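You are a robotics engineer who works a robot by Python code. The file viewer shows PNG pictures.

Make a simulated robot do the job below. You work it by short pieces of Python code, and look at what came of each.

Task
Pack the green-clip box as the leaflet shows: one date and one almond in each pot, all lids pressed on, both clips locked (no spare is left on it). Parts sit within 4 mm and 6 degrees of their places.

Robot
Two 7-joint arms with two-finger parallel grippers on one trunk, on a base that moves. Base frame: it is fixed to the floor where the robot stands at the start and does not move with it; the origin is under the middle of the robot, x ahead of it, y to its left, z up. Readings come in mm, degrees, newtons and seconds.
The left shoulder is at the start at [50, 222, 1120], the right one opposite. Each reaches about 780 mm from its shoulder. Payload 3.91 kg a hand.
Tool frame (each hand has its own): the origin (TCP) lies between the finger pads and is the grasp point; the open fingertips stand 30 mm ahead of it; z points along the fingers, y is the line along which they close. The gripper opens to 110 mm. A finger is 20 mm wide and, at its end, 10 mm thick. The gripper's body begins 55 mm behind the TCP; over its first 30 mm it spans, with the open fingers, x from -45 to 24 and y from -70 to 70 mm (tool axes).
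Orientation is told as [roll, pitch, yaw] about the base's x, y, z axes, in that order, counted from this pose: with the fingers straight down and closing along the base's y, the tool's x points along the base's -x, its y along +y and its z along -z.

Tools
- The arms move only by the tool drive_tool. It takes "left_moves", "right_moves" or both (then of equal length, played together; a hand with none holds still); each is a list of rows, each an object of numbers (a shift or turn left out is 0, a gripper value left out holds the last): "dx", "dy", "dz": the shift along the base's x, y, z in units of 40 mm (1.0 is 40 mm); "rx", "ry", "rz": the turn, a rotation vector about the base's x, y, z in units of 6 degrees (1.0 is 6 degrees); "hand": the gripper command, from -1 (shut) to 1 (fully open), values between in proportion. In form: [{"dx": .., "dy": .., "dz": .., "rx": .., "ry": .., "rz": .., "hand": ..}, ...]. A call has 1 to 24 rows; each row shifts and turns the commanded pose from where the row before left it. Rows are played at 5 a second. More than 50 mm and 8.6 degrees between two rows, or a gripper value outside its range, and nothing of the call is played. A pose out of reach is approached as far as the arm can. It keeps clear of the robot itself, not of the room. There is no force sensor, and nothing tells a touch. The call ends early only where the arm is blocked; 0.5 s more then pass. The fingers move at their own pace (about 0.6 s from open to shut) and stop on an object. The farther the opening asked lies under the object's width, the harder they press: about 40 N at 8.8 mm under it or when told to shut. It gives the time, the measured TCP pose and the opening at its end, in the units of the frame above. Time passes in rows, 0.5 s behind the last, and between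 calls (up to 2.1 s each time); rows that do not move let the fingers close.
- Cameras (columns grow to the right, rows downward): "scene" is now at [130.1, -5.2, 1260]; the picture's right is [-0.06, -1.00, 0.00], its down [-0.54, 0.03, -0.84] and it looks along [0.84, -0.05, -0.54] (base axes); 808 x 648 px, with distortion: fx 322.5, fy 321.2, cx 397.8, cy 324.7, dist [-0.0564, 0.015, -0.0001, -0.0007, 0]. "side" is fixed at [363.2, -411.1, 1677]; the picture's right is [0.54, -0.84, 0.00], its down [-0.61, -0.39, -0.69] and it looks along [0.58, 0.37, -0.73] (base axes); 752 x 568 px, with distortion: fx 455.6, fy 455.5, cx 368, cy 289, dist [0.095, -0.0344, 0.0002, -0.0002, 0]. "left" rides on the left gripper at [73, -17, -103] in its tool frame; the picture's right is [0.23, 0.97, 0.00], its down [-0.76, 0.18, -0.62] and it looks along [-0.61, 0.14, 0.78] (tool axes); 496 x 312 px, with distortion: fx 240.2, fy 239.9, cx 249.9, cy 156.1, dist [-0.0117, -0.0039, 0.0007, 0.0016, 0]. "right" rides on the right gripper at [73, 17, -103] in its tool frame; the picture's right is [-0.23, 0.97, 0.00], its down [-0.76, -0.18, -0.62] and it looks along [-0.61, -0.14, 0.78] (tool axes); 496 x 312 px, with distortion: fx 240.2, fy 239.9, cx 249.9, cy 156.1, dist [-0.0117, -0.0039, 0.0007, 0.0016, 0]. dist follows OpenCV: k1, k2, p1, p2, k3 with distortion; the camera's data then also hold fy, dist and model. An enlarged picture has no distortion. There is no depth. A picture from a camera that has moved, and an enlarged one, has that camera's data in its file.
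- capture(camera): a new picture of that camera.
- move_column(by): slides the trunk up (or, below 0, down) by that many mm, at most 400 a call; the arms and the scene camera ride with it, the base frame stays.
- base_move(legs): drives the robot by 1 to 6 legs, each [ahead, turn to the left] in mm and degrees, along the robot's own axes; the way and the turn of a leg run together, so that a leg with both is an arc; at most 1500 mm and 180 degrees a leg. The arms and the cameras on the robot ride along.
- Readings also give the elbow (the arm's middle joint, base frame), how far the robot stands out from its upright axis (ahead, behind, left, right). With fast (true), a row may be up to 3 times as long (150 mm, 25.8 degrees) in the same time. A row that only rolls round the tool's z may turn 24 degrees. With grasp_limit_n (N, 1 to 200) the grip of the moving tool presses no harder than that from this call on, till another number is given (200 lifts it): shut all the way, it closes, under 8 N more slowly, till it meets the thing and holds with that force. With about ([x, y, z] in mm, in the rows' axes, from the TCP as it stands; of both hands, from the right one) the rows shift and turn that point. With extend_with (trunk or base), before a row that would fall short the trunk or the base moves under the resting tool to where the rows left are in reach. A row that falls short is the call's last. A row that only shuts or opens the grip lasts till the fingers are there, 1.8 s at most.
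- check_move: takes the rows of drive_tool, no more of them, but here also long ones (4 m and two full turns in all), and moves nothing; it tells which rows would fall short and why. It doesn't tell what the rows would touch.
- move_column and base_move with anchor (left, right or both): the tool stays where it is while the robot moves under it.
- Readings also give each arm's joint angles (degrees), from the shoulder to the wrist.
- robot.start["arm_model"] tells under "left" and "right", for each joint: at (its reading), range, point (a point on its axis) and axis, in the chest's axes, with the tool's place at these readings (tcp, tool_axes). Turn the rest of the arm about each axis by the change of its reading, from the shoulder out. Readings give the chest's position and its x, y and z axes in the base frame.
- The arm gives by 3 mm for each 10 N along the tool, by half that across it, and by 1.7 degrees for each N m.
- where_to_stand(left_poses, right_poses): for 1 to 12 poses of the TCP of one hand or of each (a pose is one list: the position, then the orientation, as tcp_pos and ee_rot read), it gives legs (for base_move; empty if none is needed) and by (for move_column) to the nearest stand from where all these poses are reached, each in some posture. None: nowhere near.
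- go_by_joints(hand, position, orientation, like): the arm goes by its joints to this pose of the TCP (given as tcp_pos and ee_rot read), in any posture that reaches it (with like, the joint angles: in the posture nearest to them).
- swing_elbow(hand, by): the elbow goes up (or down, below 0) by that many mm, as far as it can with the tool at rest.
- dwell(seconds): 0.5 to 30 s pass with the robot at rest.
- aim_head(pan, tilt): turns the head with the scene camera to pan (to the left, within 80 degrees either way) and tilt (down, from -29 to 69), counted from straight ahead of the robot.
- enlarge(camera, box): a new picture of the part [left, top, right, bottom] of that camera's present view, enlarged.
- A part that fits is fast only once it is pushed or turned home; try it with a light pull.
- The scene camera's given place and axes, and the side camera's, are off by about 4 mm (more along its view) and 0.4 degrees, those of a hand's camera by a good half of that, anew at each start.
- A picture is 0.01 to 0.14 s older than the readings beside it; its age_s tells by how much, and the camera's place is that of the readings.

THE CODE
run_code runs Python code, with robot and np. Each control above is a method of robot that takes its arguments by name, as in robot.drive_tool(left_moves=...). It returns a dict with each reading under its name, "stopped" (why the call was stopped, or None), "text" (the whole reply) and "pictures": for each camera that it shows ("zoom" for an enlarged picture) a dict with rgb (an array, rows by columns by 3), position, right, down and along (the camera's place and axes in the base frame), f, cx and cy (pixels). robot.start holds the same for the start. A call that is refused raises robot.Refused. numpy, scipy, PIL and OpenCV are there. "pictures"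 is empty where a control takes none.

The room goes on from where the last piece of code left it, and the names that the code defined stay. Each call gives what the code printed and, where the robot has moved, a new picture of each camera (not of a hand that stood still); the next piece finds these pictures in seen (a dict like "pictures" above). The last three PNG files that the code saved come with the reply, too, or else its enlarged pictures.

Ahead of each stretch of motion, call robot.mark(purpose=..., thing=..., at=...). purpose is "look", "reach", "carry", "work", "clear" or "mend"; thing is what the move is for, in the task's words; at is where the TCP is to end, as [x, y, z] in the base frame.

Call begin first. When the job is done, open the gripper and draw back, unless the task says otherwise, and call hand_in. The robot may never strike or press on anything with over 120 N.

Request:
begin()

```text
The code runs in /workdir/runs/start0.
t: 0.0
left_tcp_pos: [561.3, 90.7, 881.5]
left_ee_rot: [0.1, 0.0, -0.1]
left_grip_width: 110.1
left_joint angles: [56.1, -7.3, -16.4, 58.8, 10.5, -114.3, 19.5]
left_elbow: [305.8, 179.1, 972.7]
right_tcp_pos: [384.5, -123.0, 1131.9]
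right_ee_rot: [-0.1, 0.0, 0.0]
right_grip_width: 110.1
right_joint angles: [105.0, 32.7, -69.3, 101.0, -70.4, 114.9, -104.9]
right_elbow: [298.4, -367.9, 1194.6]
trunk travel left (down, up): [-362.0, 121.0]
robot x, y, heading: [0.1, -1.4, 0.1]
stands out: [606.0, 293.0, 293.0, 435.0]
chest position: [0.4, 0.2, 1119.2]
chest axes: [[1.0, 0.0, 0.0], [0.0, 1.0, 0.0], [0.0, 0.0, 1.0]]
head pan, tilt: [-3.3, 32.8]
at 0 s; pictures: scene, right, left, side
```

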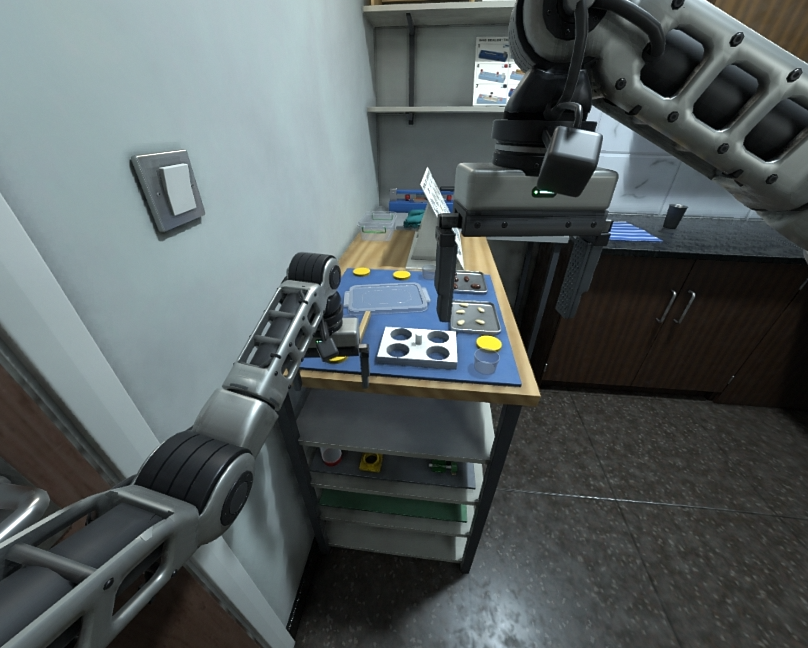

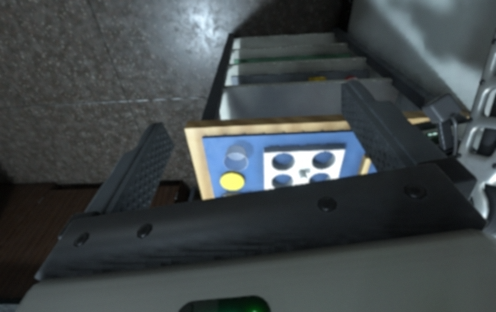

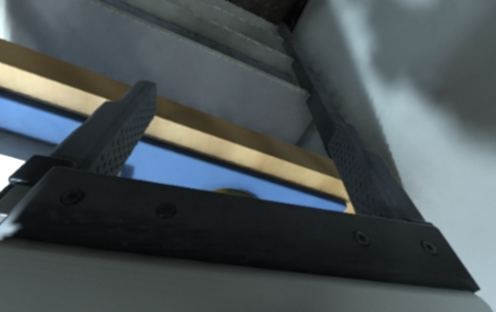

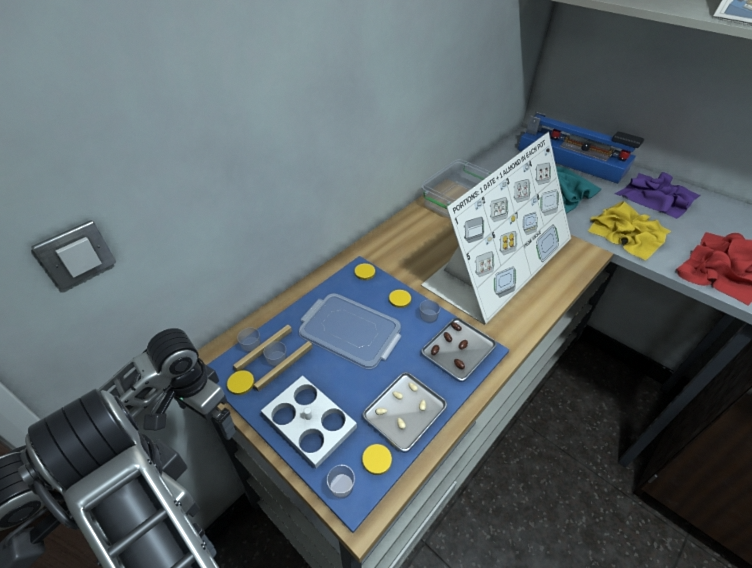

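```python
from PIL import Image
import cv2, json
def save(p,name,scale=1):
    im=Image.fromarray(np.asarray(p['rgb']).astype(np.uint8))
    if scale!=1: im=im.resize((int(im.width*scale),int(im.height*scale)),Image.LANCZOS)
    im.save(name)
r=robot.enlarge(camera='side',box=[435,125,585,330]); z=r['pictures']['zoom']; save(z,'a.png'); print(z['rgb'].shape,{k:v for k,v in z.items() if k!='rgb'})
r=robot.enlarge(camera='side',box=[200,240,520,540]); z=r['pictures']['zoom']; save(z,'b.png')
r=robot.enlarge(camera='side',box=[400,130,530,230]); z=r['pictures']['zoom']; save(z,'c.png')
print(robot.start.keys())
print({k:v for k,v in robot.start['pictures']['side'].items() if k!='rgb'})
print(robot.start['arm_model'])
```

```text
(567, 752, 3) {'position': array([ 363.2, -411.1, 1677. ]), 'right': array([ 0.5359, -0.8443,  0.    ]), 'down': array([-0.6127, -0.3889, -0.688 ]), 'along': array([ 0.5809,  0.3687, -0.7257]), 'f': 1273.9, 'cx': -14.1, 'cy': 452.7, 'age_s': 0.034}
dict_keys(['stopped', 'text', 't', 'left_tcp_pos', 'left_ee_rot', 'left_grip_width', 'left_joint angles', 'left_elbow', 'right_tcp_pos', 'right_ee_rot', 'right_grip_width', 'right_joint angles', 'right_elbow', 'trunk travel left (down, up)', 'robot x, y, heading', 'stands out', 'chest position', 'chest axes', 'head pan, tilt', 'pictures', 'arm_model'])
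{'position': array([ 363.2, -411.1, 1677. ]), 'right': array([ 0.5359, -0.8443,  0.    ]), 'down': array([-0.6127, -0.3889, -0.688 ]), 'along': array([ 0.5809,  0.3687, -0.7257]), 'f': 455.6, 'cx': 368.0, 'cy': 289.0, 'fy': 455.5, 'dist': array([ 0.095 , -0.0344,  0.0002, -0.0002,  0.    ]), 'model': 'radial', 'age_s': 0.034}
{'left': {'at': [56.07, -7.31, -16.35, 58.79, 10.45, -114.27, 19.53], 'range': [[-66.0, 170.0], [-23.0, 147.0], [-147.0, 147.0], [2.0, 144.0], [-164.0, 164.0], [-115.0, 115.0], [-172.0, 172.0]], 'point': [[50.0, 157.8, 0.0], [50.0, 222.2, 0.0], [123.5, 210.9, -49.4], [305.0, 178.8, -148.5], [393.0, 151.4, -128.5], [561.3, 91.7, -48.0], [561.3, 91.7, -103.0]], 'axis': [[0.0, -1.0, 0.0], [0.5582, 0.0, 0.8297], [-0.8229, 0.1272, 0.5537], [-0.2585, -0.9518, -0.1654], [-0.8591, 0.3048, -0.4111], [-0.3343, -0.9425, 0.0], [-0.0001, 0.0, 1.0]], 'slides': [False, False, False, False, False, False, False], 'tcp': [561.3, 91.7, -238.0], 'tool_axes': [[-1.0, 0.0, -0.0001], [0.0, 1.0, 0.0], [0.0001, 0.0, -1.0]]}, 'right': {'at': [105.04, 32.69, -69.34, 101.01, -70.36, 114.9, -104.9], 'range': [[-66.0, 170.0], [-23.0, 147.0], [-147.0, 147.0], [2.0, 144.0], [-164.0, 164.0], [-115.0, 115.0], [-172.0, 172.0]], 'point': [[50.0, -157.8, 0.0], [50.0, -222.2, 0.0], [122.6, -270.5, 19.5], [299.8, -367.2, 74.4], [338.8, -294.1, 119.4], [384.7, -122.5, 201.9], [384.6, -122.5, 146.9]], 'axis': [[0.0, -1.0, 0.0], [0.2595, 0.0, -0.9658], [0.8128, -0.5401, 0.2184], [-0.4268, -0.2969, 0.8542], [0.234, 0.8761, 0.4215], [-0.9662, 0.2579, 0.0003], [-0.0002, 0.0005, -1.0]], 'slides': [False, False, False, False, False, False, False], 'tcp': [384.6, -122.4, 11.9], 'tool_axes': [[-1.0, 0.0008, 0.0002], [0.0008, 1.0, 0.0005], [-0.0002, 0.0005, -1.0]]}}
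at 0 s; pictures: a.png, b.png, c.png
```

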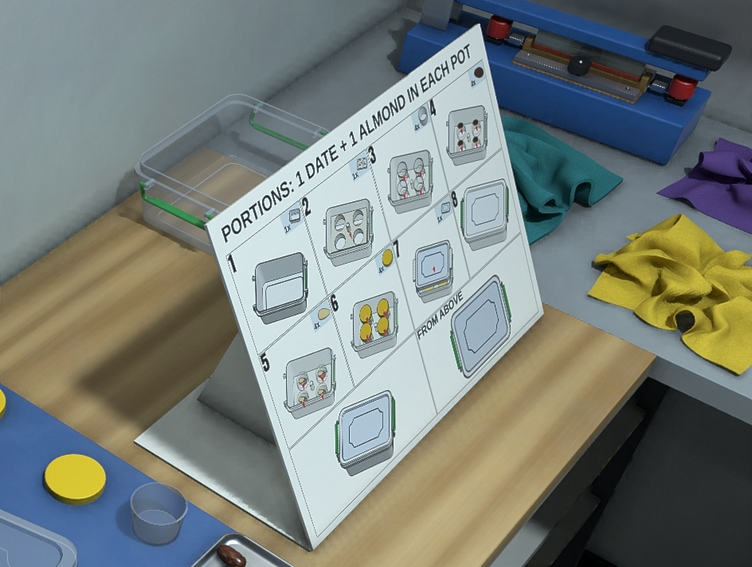

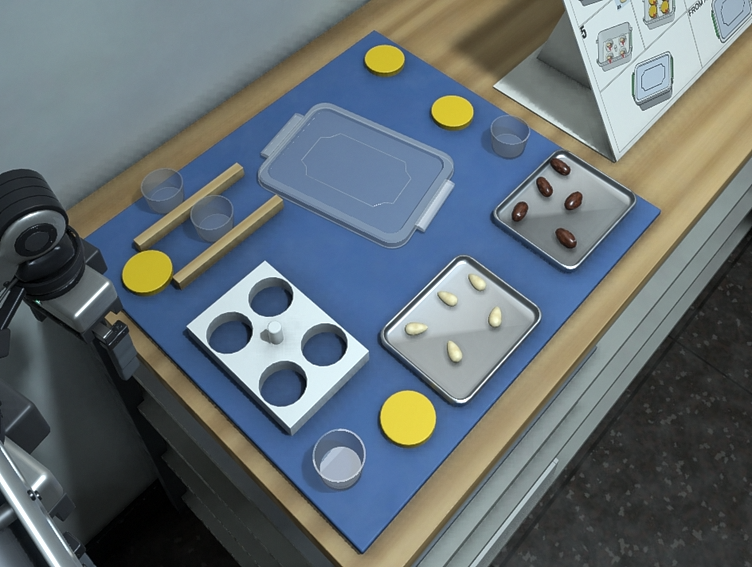

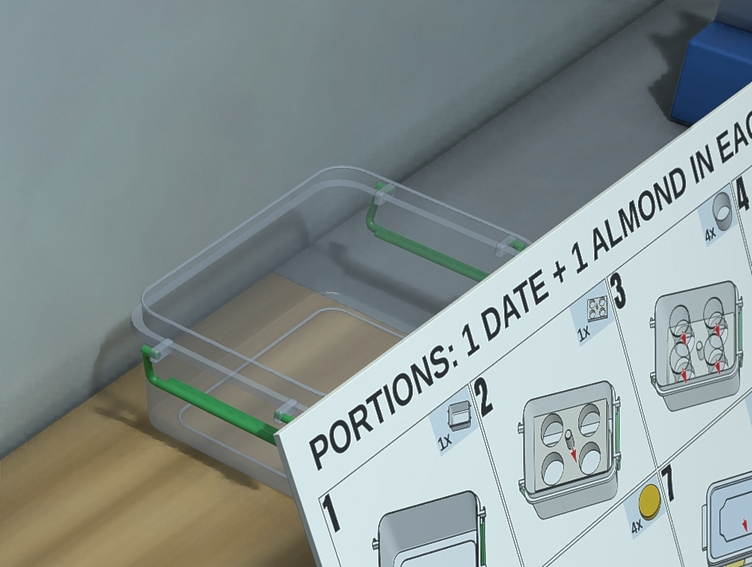

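```python
r=robot.enlarge(camera='side',box=[445,165,545,265]); z=r['pictures']['zoom']; save(z,'a.png',1.5)
r=robot.enlarge(camera='side',box=[490,130,575,230]); z=r['pictures']['zoom']; save(z,'b.png',1.5)
r=robot.enlarge(camera='side',box=[470,210,575,325]); z=r['pictures']['zoom']; save(z,'c.png',1.5)
```

```text
at 0 s; pictures: a.png, b.png, c.png
```

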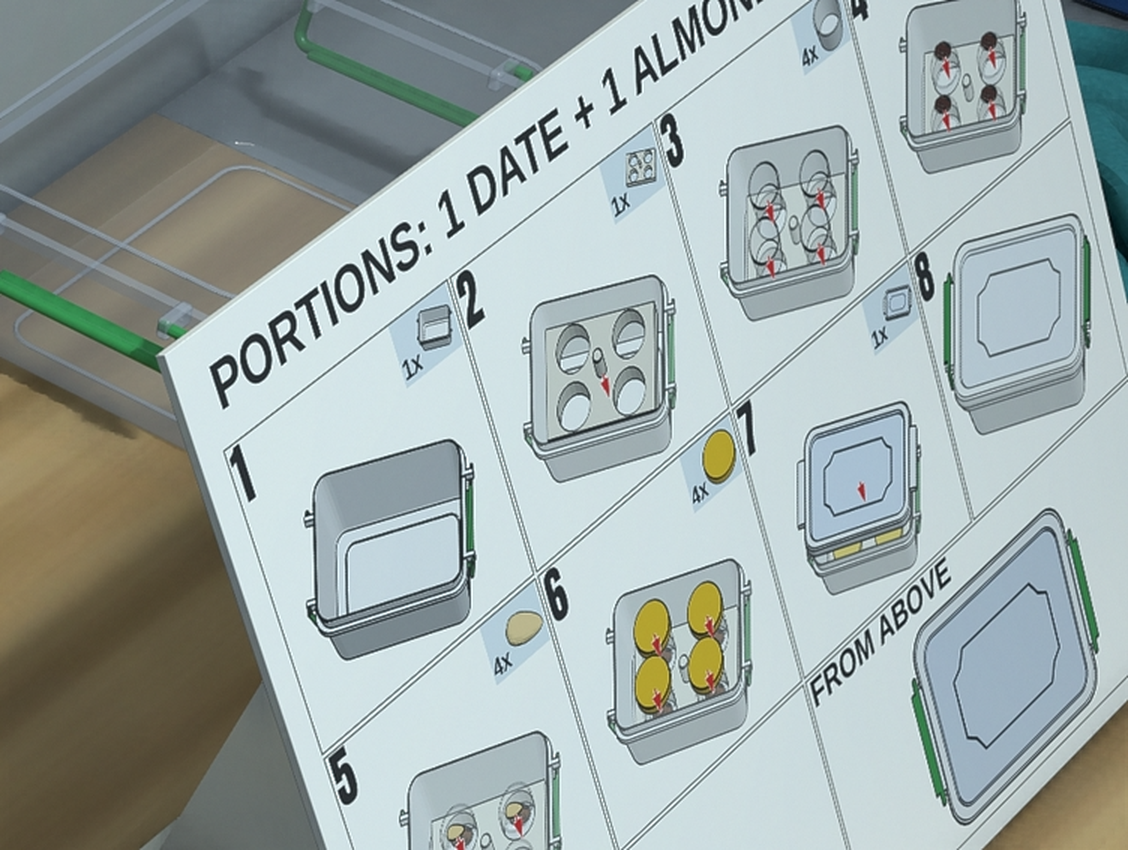

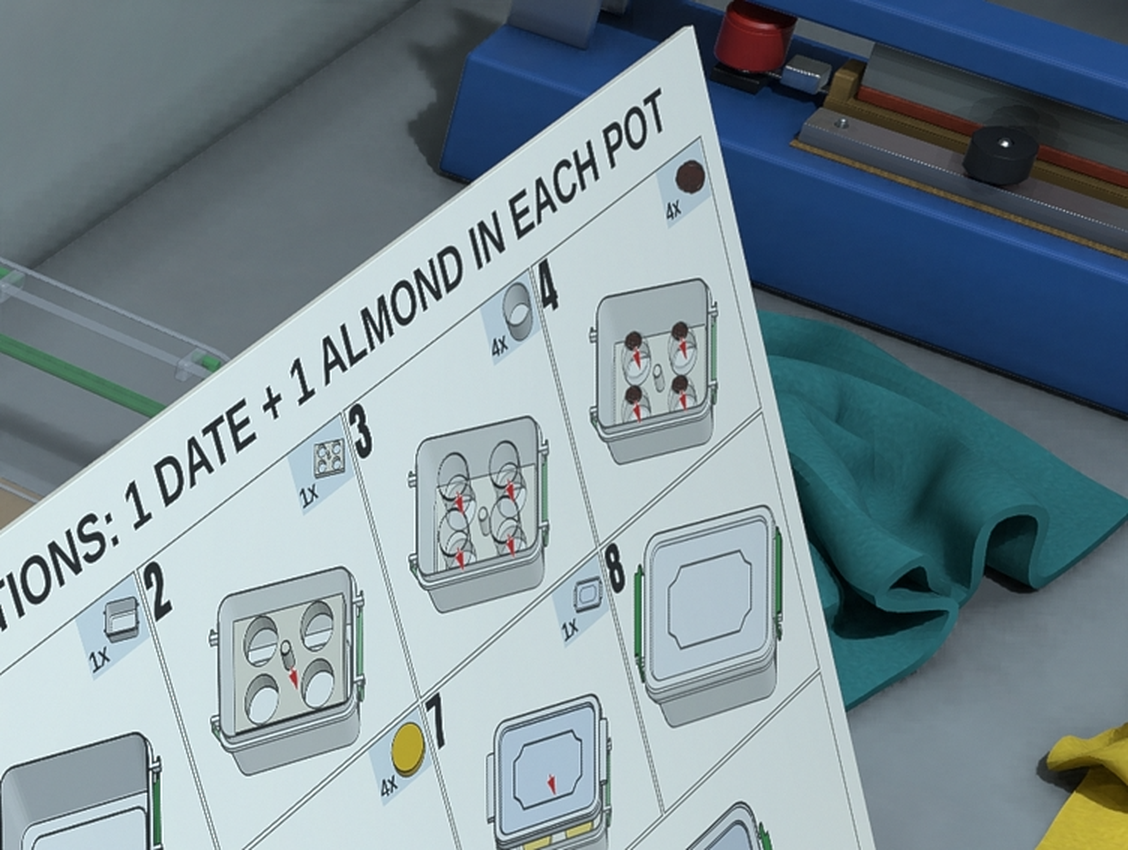

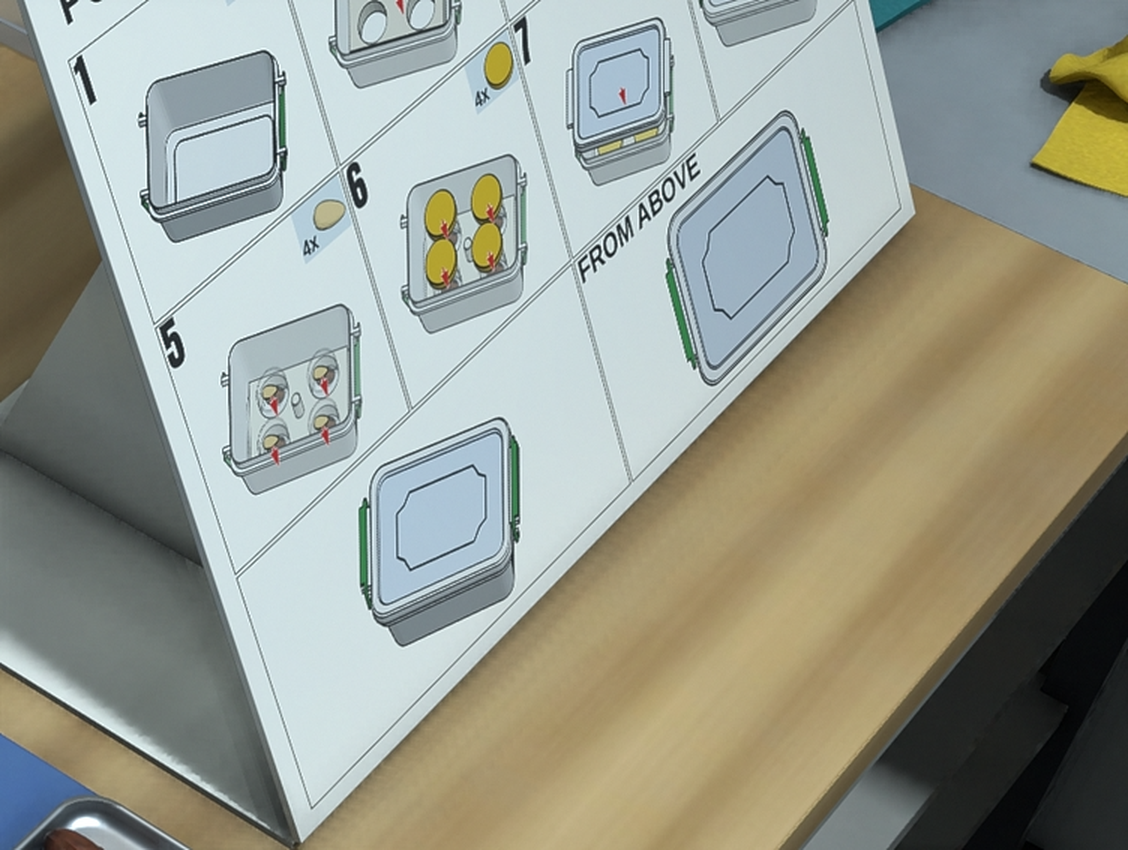

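```python
r=robot.enlarge(camera='scene',box=[335,180,455,280]); z=r['pictures']['zoom']; save(z,'a.png',1.3)
r=robot.enlarge(camera='scene',box=[300,240,540,410]); z=r['pictures']['zoom']; save(z,'b.png',1.3)
r=robot.enlarge(camera='scene',box=[450,20,560,120]); z=r['pictures']['zoom']; save(z,'c.png',1)
```

```text
at 0 s; pictures: a.png, b.png, c.png
```

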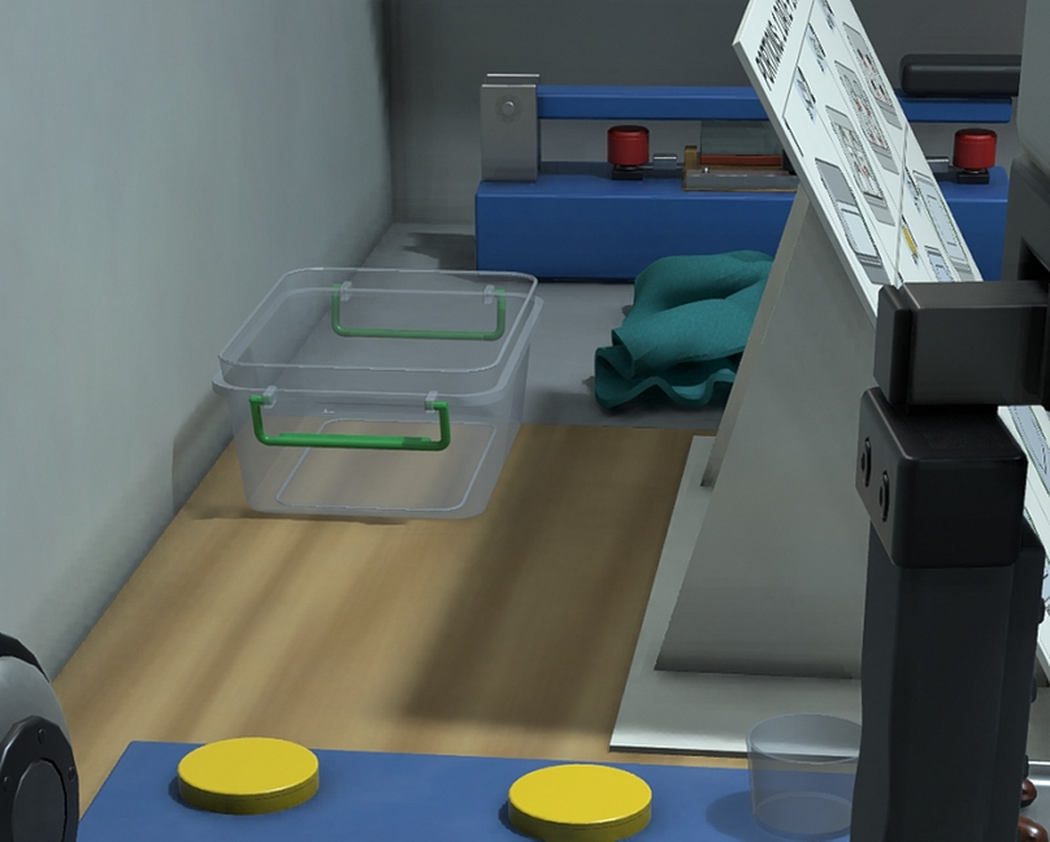

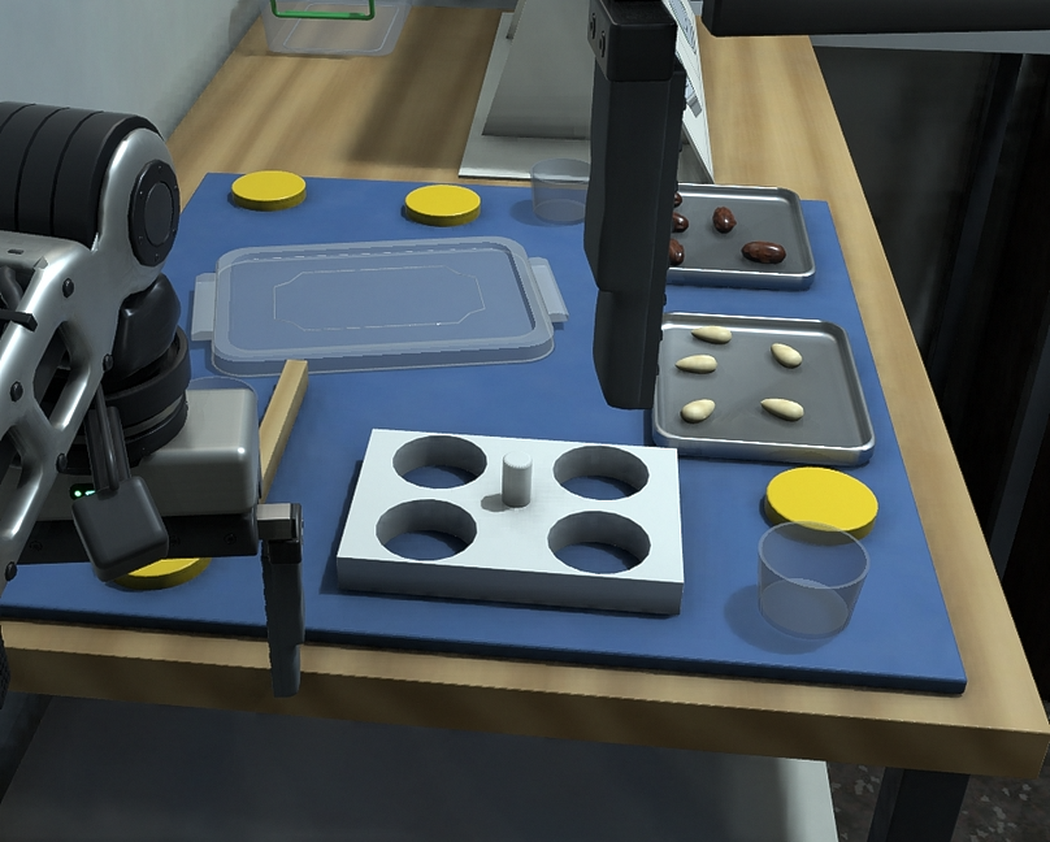

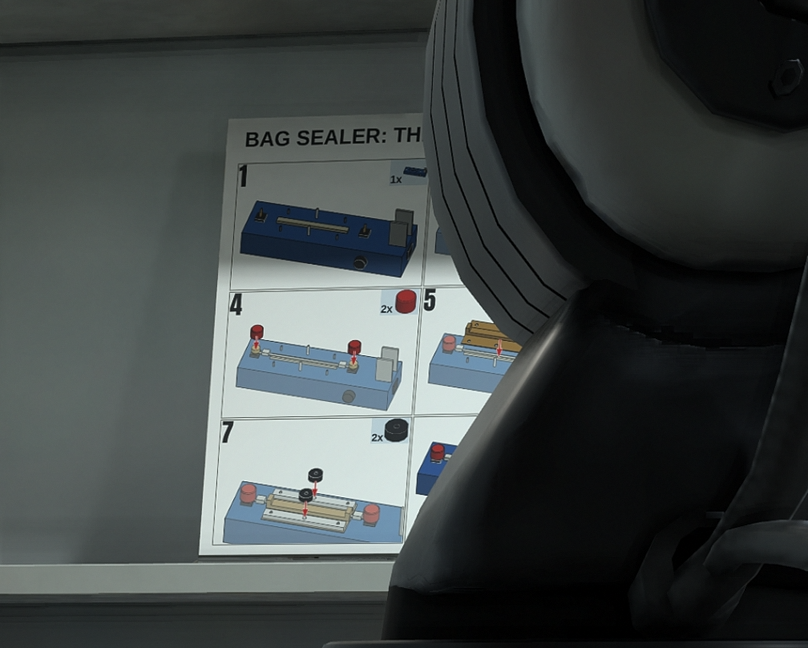

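```python
from scipy.spatial.transform import Rotation as Rot
def ray(p,u,v):
    fx=p['f']; fy=p.get('fy',fx)
    if 'dist' in p and p['dist'] is not None:
        K=np.array([[fx,0,p['cx']],[0,fy,p['cy']],[0,0,1.]])
        x,y=cv2.undistortPoints(np.array([[[u,v]]],float),K,np.asarray(p['dist'],float))[0,0]
    else:
        x=(u-p['cx'])/fx; y=(v-p['cy'])/fy
    d=x*np.asarray(p['right'])+y*np.asarray(p['down'])+np.asarray(p['along'])
    return np.asarray(p['position'],float), d/np.linalg.norm(d)
def proj(p,P):
    P=np.atleast_2d(np.asarray(P,float))-p['position']
    x=P@p['right']; y=P@p['down']; z=P@p['along']
    x=x/z;y=y/z
    fx=p['f']; fy=p.get('fy',fx)
    if 'dist' in p and p['dist'] is not None:
        k1,k2,p1,p2,k3=p['dist']; r2=x*x+y*y; k=1+k1*r2+k2*r2**2+k3*r2**3
        x,y=x*k+2*p1*x*y+p2*(r2+2*x*x), y*k+p1*(r2+2*y*y)+2*p2*x*y
    return np.c_[fx*x+p['cx'],fy*y+p['cy']]
def onz(p,u,v,z):
    o,d=ray(p,u,v); return o+d*(z-o[2])/d[2]
def tri(*obs):
    A=np.zeros((3,3));b=np.zeros(3); rs=[ray(*o) for o in obs]
    for o,d in rs:
        M=np.eye(3)-np.outer(d,d); A+=M;b+=M@o
    P=np.linalg.solve(A,b)
    return P,[round(float(np.linalg.norm(np.cross(P-o,d))),1) for o,d in rs]
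def zoom(cam,box):
    return robot.enlarge(camera=cam,box=list(box))['pictures']['zoom']
np.set_printoptions(precision=1,suppress=True)
S0=robot.start['pictures']['side']; C0=robot.start['pictures']['scene']
zs=zoom('side',[200,240,520,540]); zc=zoom('scene',[300,240,540,410])
k=1.3
pairs={'matFR':((361,552),(965/k,688/k)),'matBR':((660,211),(829/k,202/k)),'matBL':((375,32),(207/k,174/k)),
'lidY_FR':((408,416),(821/k,497/k)),'lidY_BL':((384,58),(268/k,186/k)),'lidY_BM':((452,110),(443/k,201/k)),
'knob':((274,326),(517/k,458/k)),'insFL':((186,329),(338/k,557/k)),'insFR':((291,429),(683/k,583/k)),'insBR':((368,351),(678/k,449/k)),'insBL':((265,262),(373/k,430/k))}
for n,(a,b) in pairs.items(): print(n,*tri((zs,*a),(zc,*b)))
zs2=zoom('side',[400,130,530,230]); zc2=zoom('scene',[335,180,455,280])
pairs={'pivNL':((148,350),(256/k,398/k)),'pivFL':((379,187),(336/k,286/k)),'pivFR':((518,243),(501/k,291/k)),'barNL':((153,380),(261/k,440/k)),'barFL':((373,226),(338/k,333/k))}
for n,(a,b) in pairs.items(): print(n,*tri((zs2,*a),(zc2,*b)))
```

```text
matFR [ 552.  -260.   842.4] [1.4, 1.4]
matBR [1039.7 -349.7  846.8] [2.3, 2.3]
matBL [1124.1  100.7  842.6] [4.0, 4.0]
lidY_FR [ 673.6 -232.8  855.1] [2.1, 2.1]
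lidY_BL [1076.2   53.7  853.4] [2.3, 2.3]
lidY_BM [1042.4  -71.   853.6] [2.0, 2.0]
knob [667.1 -80.3 888.8] [2.0, 2.0]
insFL [625.9   3.9 865.4] [2.9, 2.9]
insFR [ 601.2 -148.2  863.7] [2.6, 2.6]
insBR [ 704.4 -166.9  865.6] [1.8, 1.8]
insBL [732.4 -14.3 863.9] [2.6, 2.6]
pivNL [1407.4   58.   898.9] [3.6, 3.6]
pivFL [1613.4   21.7  900.2] [3.9, 3.9]
pivFR [1600.3  -66.3  900.3] [2.8, 2.8]
barNL [1415.1   57.   876.3] [3.8, 3.8]
barFL [1614.5   21.6  875. ] [4.0, 4.0]
at 0 s; pictures: 012_zoom.png, 013_zoom.png, 014_zoom.png
```

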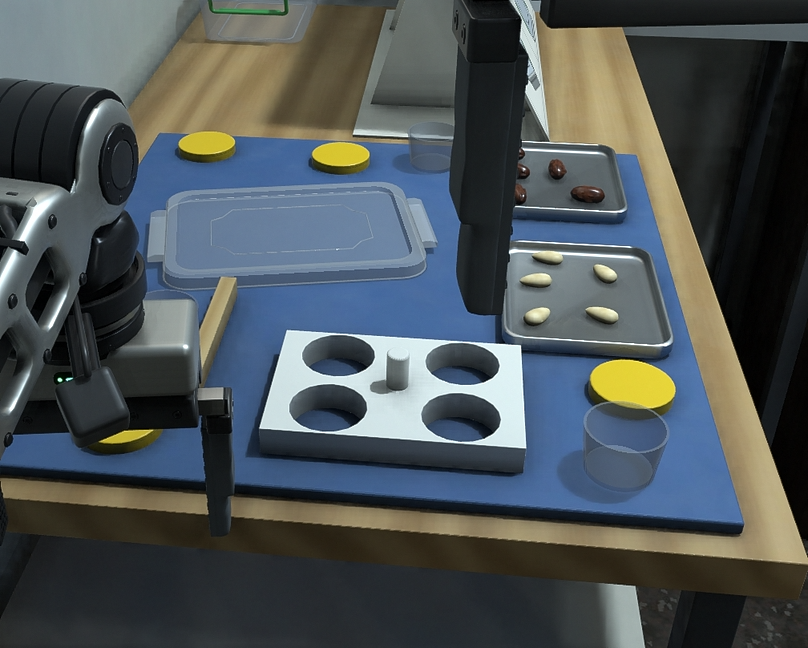

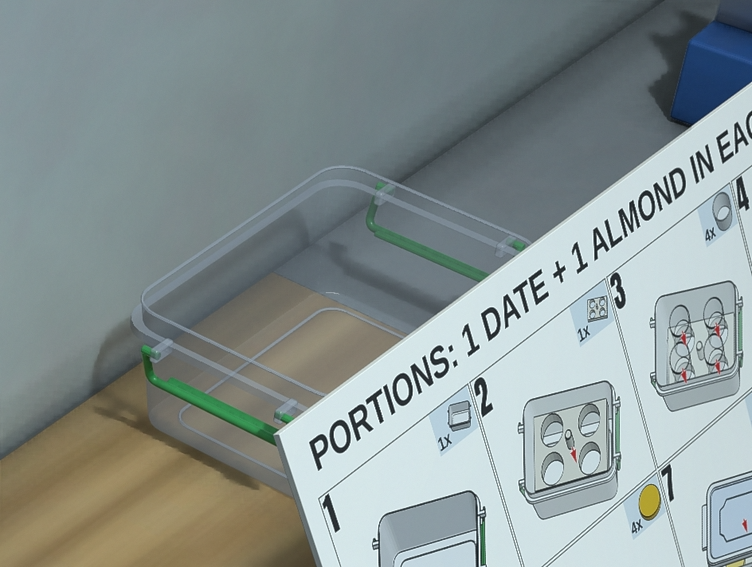

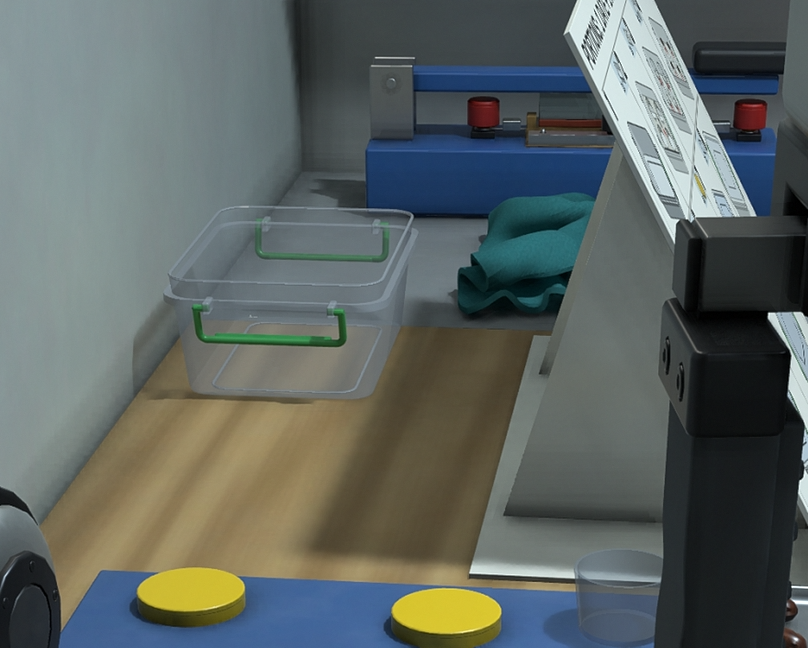

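```python
def ortho(p,x0,x1,y0,y1,z,s=1.0,grid=100,name=None,ang=0,org=(0,0)):
    # image: x up, y left
    xs=np.arange(x1,x0,-1/s); ys=np.arange(y1,y0,-1/s)
    X,Y=np.meshgrid(xs,ys,indexing='ij')
    c,sn=np.cos(np.radians(ang)),np.sin(np.radians(ang))
    P=np.c_[org[0]+c*X.ravel()-sn*Y.ravel(),org[1]+sn*X.ravel()+c*Y.ravel(),np.full(X.size,z)]
    uv=proj(p,P).astype(np.float32)
    im=cv2.remap(np.asarray(p['rgb']).astype(np.uint8),uv[:,0].reshape(X.shape),uv[:,1].reshape(X.shape),cv2.INTER_CUBIC)
    im=np.ascontiguousarray(im)
    if grid:
        ov=im.copy()
        for x in np.arange(np.ceil(x0/grid)*grid,x1,grid):
            r=int(round((x1-x)*s)); cv2.line(ov,(0,r),(im.shape[1],r),(255,60,60),1); cv2.putText(im,str(int(x)),(2,r-2),0,0.4,(255,255,0),1); cv2.putText(ov,str(int(x)),(2,r-2),0,0.4,(255,255,0),1)
        for y in np.arange(np.ceil(y0/grid)*grid,y1,grid):
            cc=int(round((y1-y)*s)); cv2.line(ov,(cc,0),(cc,im.shape[0]),(255,60,60),1); cv2.putText(im,str(int(y)),(cc+2,12),0,0.4,(255,255,0),1); cv2.putText(ov,str(int(y)),(cc+2,12),0,0.4,(255,255,0),1)
        im=cv2.addWeighted(im,0.6,ov,0.4,0)
    if name: Image.fromarray(im).save(name)
    return im
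ortho(S0,400,2000,-900,400,841,0.7,name='a.png')
ortho(zs,500,1200,-420,260,845,1.6,grid=50,name='b.png')
zl=zoom('side',[410,120,600,335]); zlc=zoom('scene',[390,150,510,280])
im=np.hstack([np.pad(zl['rgb'],((0,zlc['rgb'].shape[0]-zl['rgb'].shape[0]),(0,0),(0,0))),zlc['rgb']]); Image.fromarray(im.astype(np.uint8)).save('c.png')
```

```text
at 0 s; pictures: a.png, b.png, c.png
```

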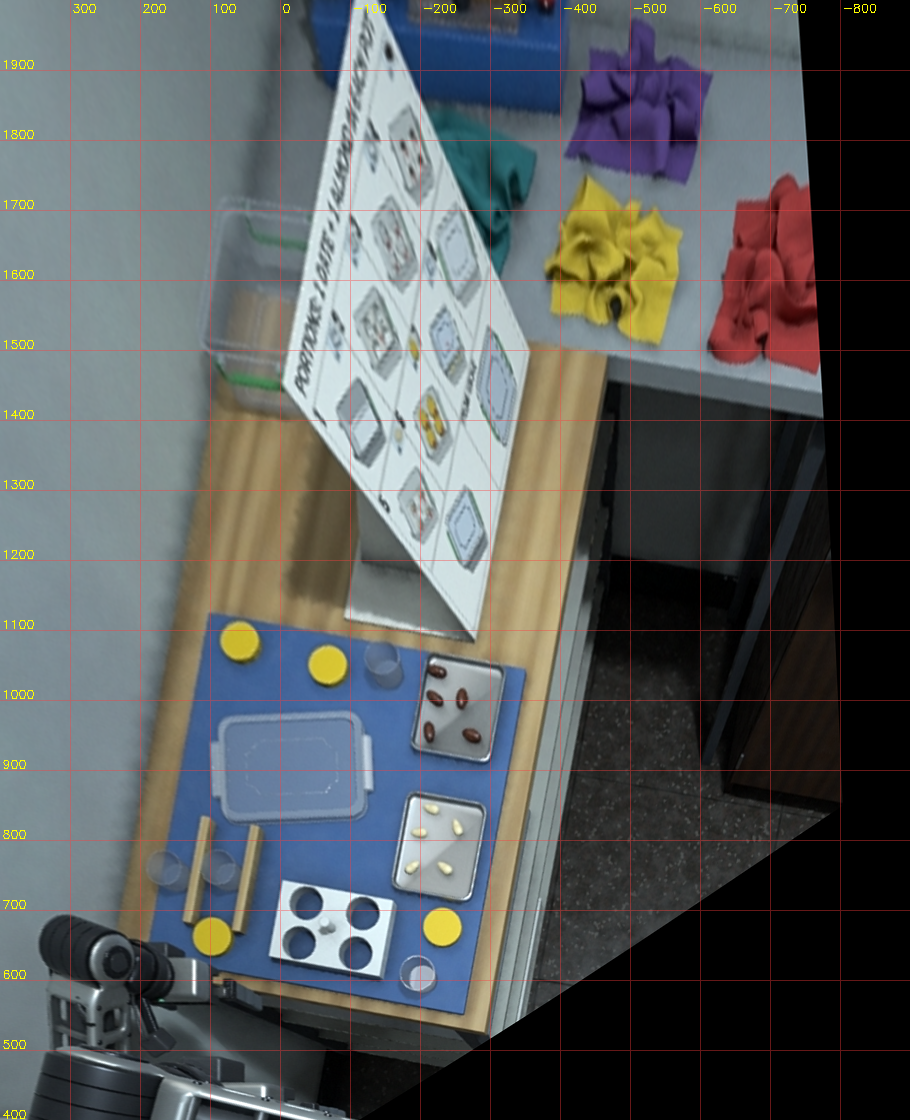

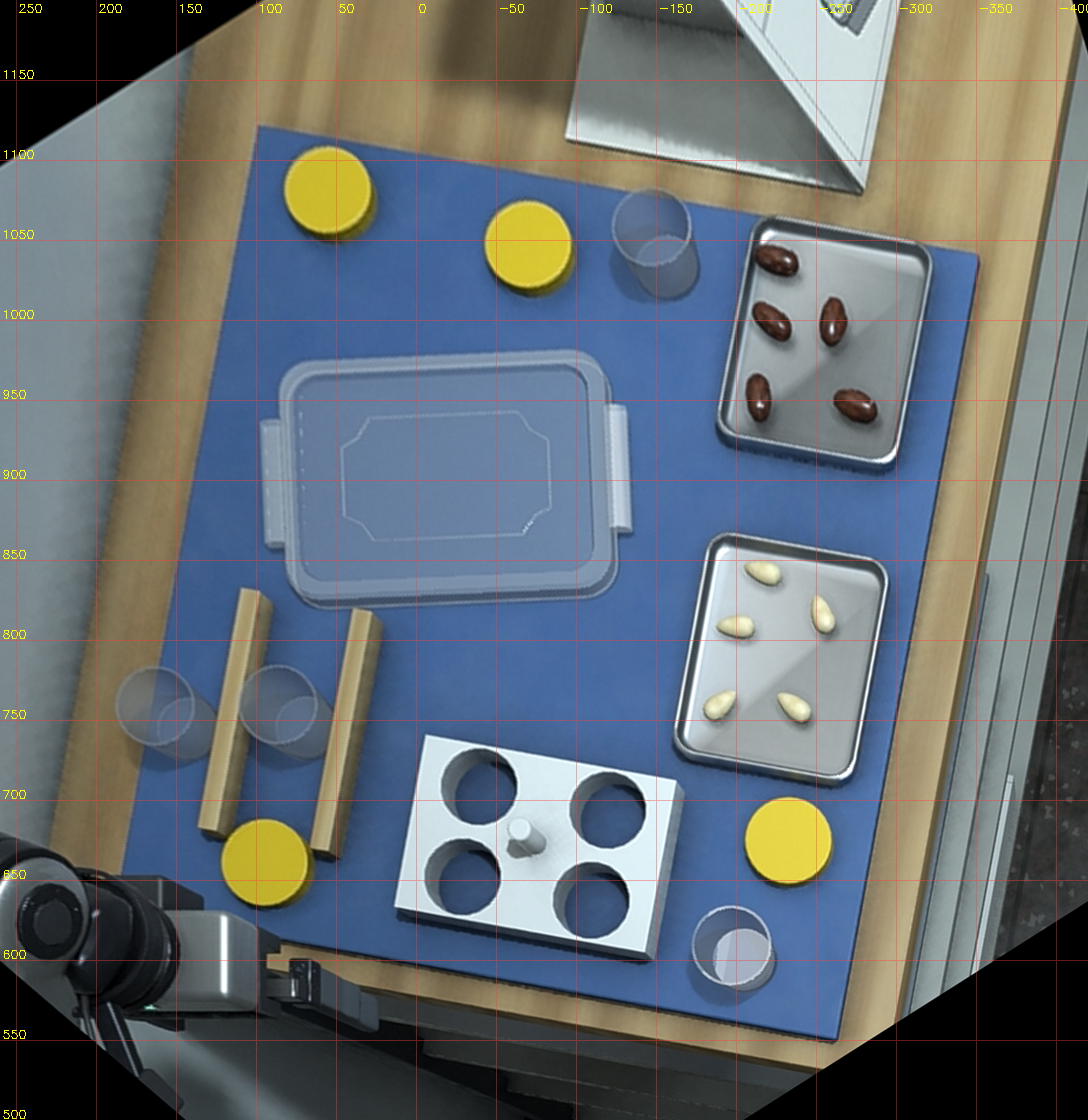

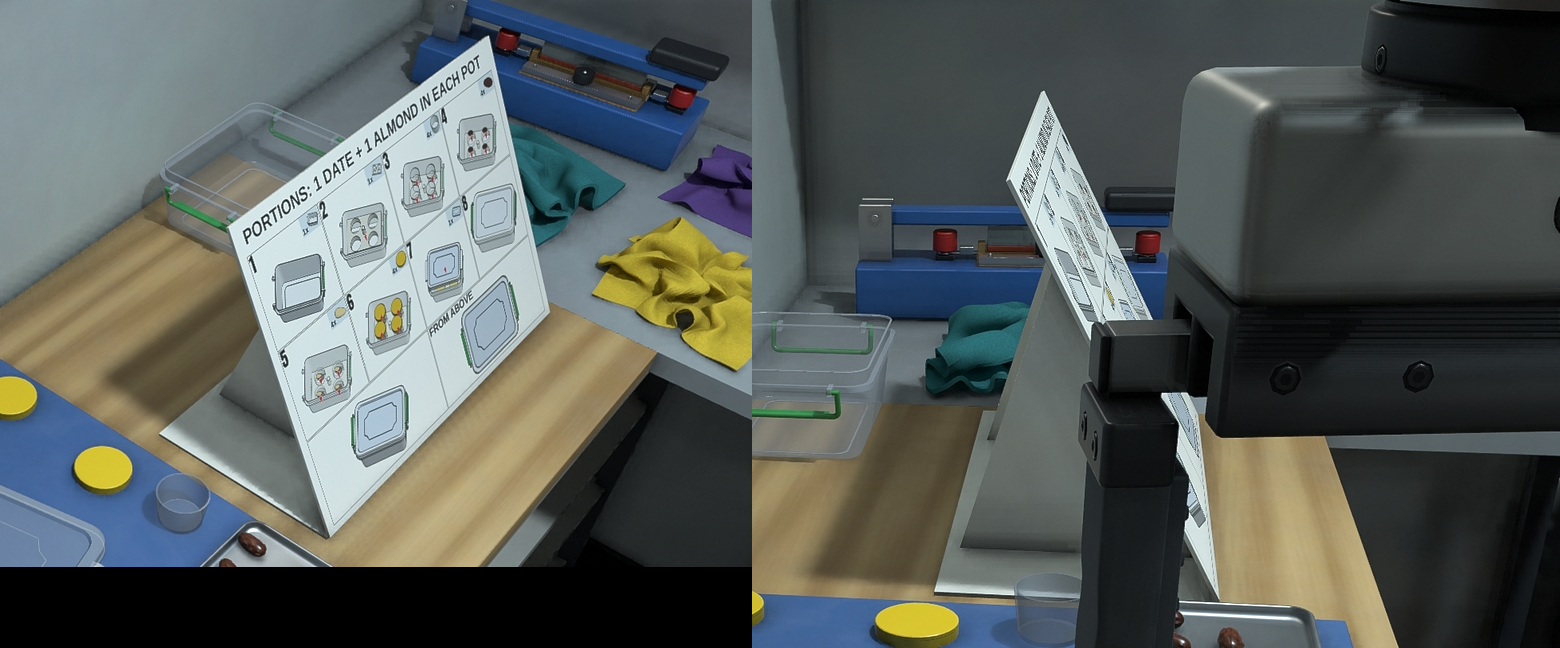

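```python
for n,(a,b) in {'lfTopNear':((228,227),(1008-752,180)),'lfTopFar':((488,37),(1044-752,91)),'lfBotNear':((328,537),(1219-752,597)),'lfBaseNL':((161,434),(935-752,592))}.items():
    print(n,*tri((zl,*a),(zlc,*b)))
print('lfBotFar',onz(zl,550,312,842)); print('tabFarR',onz(zl,656,349,838), onz(zlc,1325-752,437,838))
zf=zoom('scene',[470,180,808,620]); save(zf,'a.png',1.4)
ortho(C0,-200,2200,-1800,600,0,0.45,grid=200,name='b.png')
zf2=zoom('side',[500,200,752,568]); save(zf2,'c.png',1.4)
```

```text
lfTopNear [1114.9 -128.7 1100.9] [2.5, 2.5]
lfTopFar [1524.3 -206.9 1101.7] [3.6, 3.6]
lfBotNear [1081.7 -276.5  847.3] [3.2, 3.2]
lfBaseNL [1122.8  -90.   838. ] [3.2, 3.2]
lfBotFar [1496.1 -358.   842. ]
tabFarR [1501.1 -466.3  838. ] [1451.1 -454.9  838. ]
at 0 s; pictures: a.png, b.png, c.png
```

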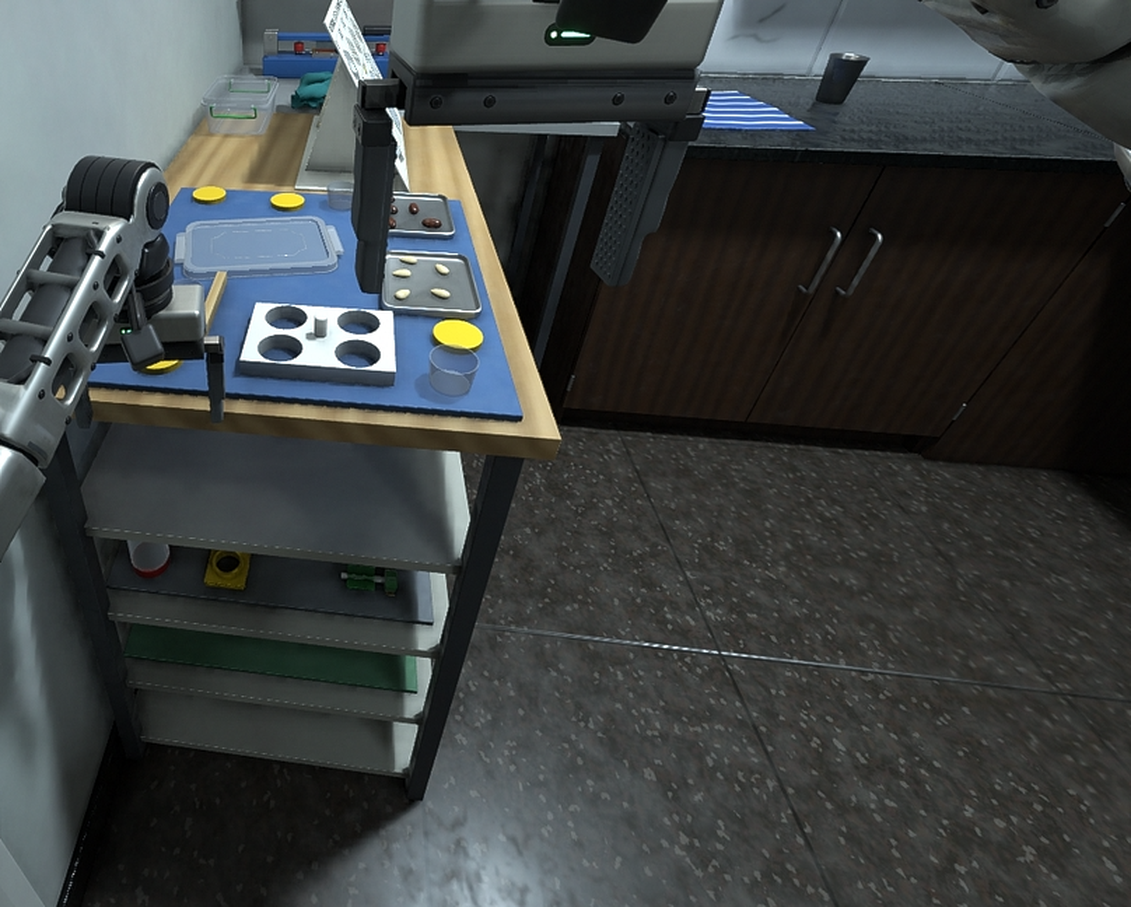

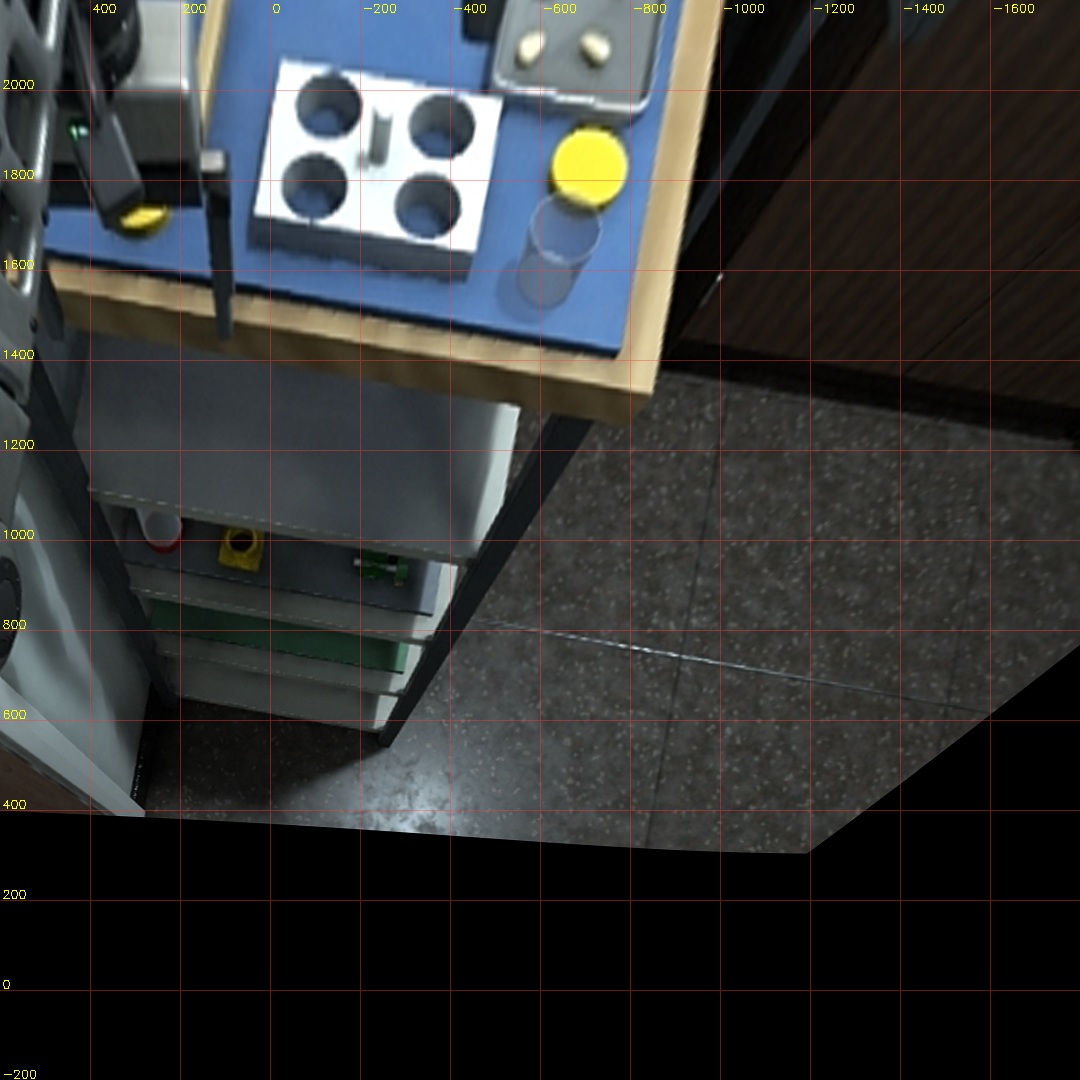

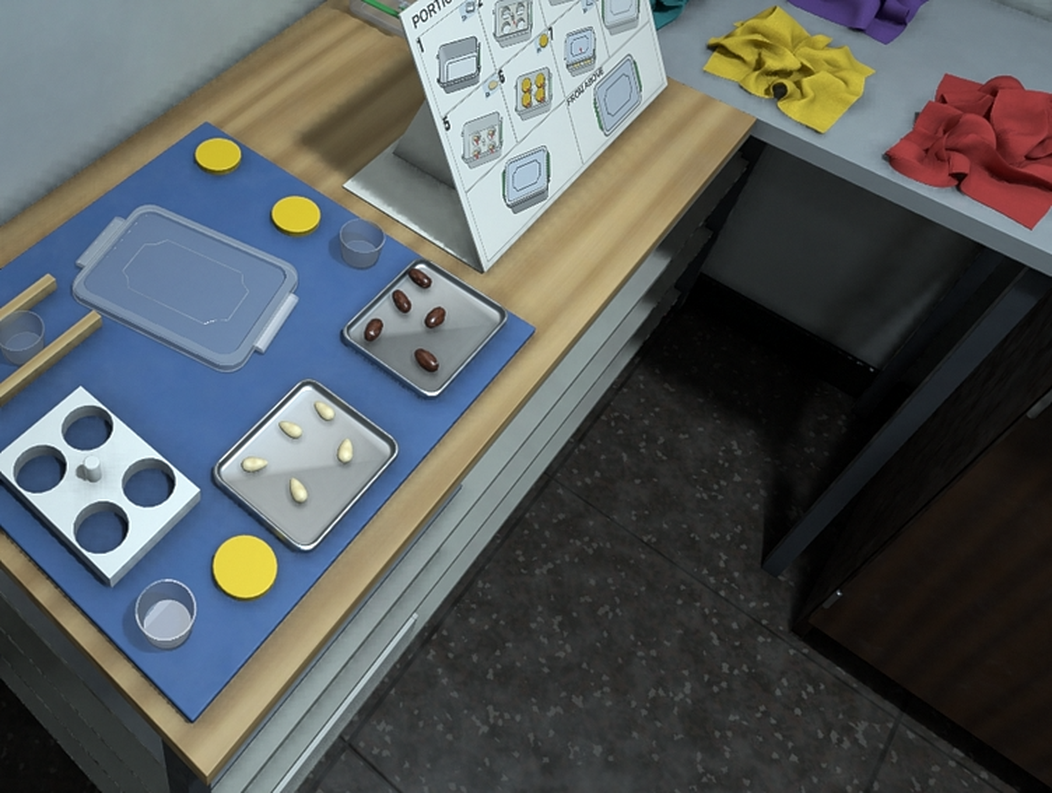

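```python
TH=np.radians(-10.5)
def uv(P):
    P=np.asarray(P,float); c,s=np.cos(TH),np.sin(TH); Q=P.copy(); Q[...,0]=c*P[...,0]+s*P[...,1]; Q[...,1]=-s*P[...,0]+c*P[...,1]; return Q
def xy(P):
    P=np.asarray(P,float); c,s=np.cos(TH),np.sin(TH); Q=P.copy(); Q[...,0]=c*P[...,0]-s*P[...,1]; Q[...,1]=s*P[...,0]+c*P[...,1]; return Q
# keep sharp views of the parts from this first stand
Z0={}
for n,cam,box in [('lidC','scene',[338,270,438,325]),('boxC','scene',[352,203,412,248]),('lidS','side',[292,280,412,375]),('boxS','side',[412,150,502,220]),
                  ('insC','scene',[370,315,470,375]),('potAC','scene',[465,330,515,380]),('farC','scene',[345,255,445,295])]:
    Z0[n]=zoom(cam,box)
save(Z0['lidC'],'a.png',1.5); save(Z0['lidS'],'b.png',1.5); save(Z0['boxC'],'c.png',1.5)
robot.mark(purpose='look',thing='floor on the way to the green-clip box',at=[561,91,882])
r=robot.aim_head(pan=-40,tilt=62); print(r['text'])
```

```text
t: 1.4
left_tcp_pos: [561.3, 90.7, 881.5]
left_ee_rot: [0.1, 0.0, -0.1]
left_grip_width: 110.1
left_joint angles: [56.1, -7.3, -16.4, 58.8, 10.5, -114.3, 19.5]
left_elbow: [305.8, 179.1, 972.7]
right_tcp_pos: [384.5, -123.0, 1131.9]
right_ee_rot: [-0.1, 0.0, 0.0]
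right_grip_width: 110.1
right_joint angles: [105.0, 32.7, -69.3, 101.0, -70.4, 114.9, -104.9]
right_elbow: [298.4, -367.9, 1194.6]
trunk travel left (down, up): [-362.0, 121.0]
robot x, y, heading: [0.1, -1.4, 0.1]
stands out: [606.0, 293.0, 293.0, 435.0]
chest position: [0.4, 0.2, 1119.2]
chest axes: [[1.0, 0.0, 0.0], [0.0, 1.0, 0.0], [0.0, 0.0, 1.0]]
head pan, tilt: [-40.0, 61.9]
at 1 s; pictures: scene, side, a.png, b.png, c.png
```

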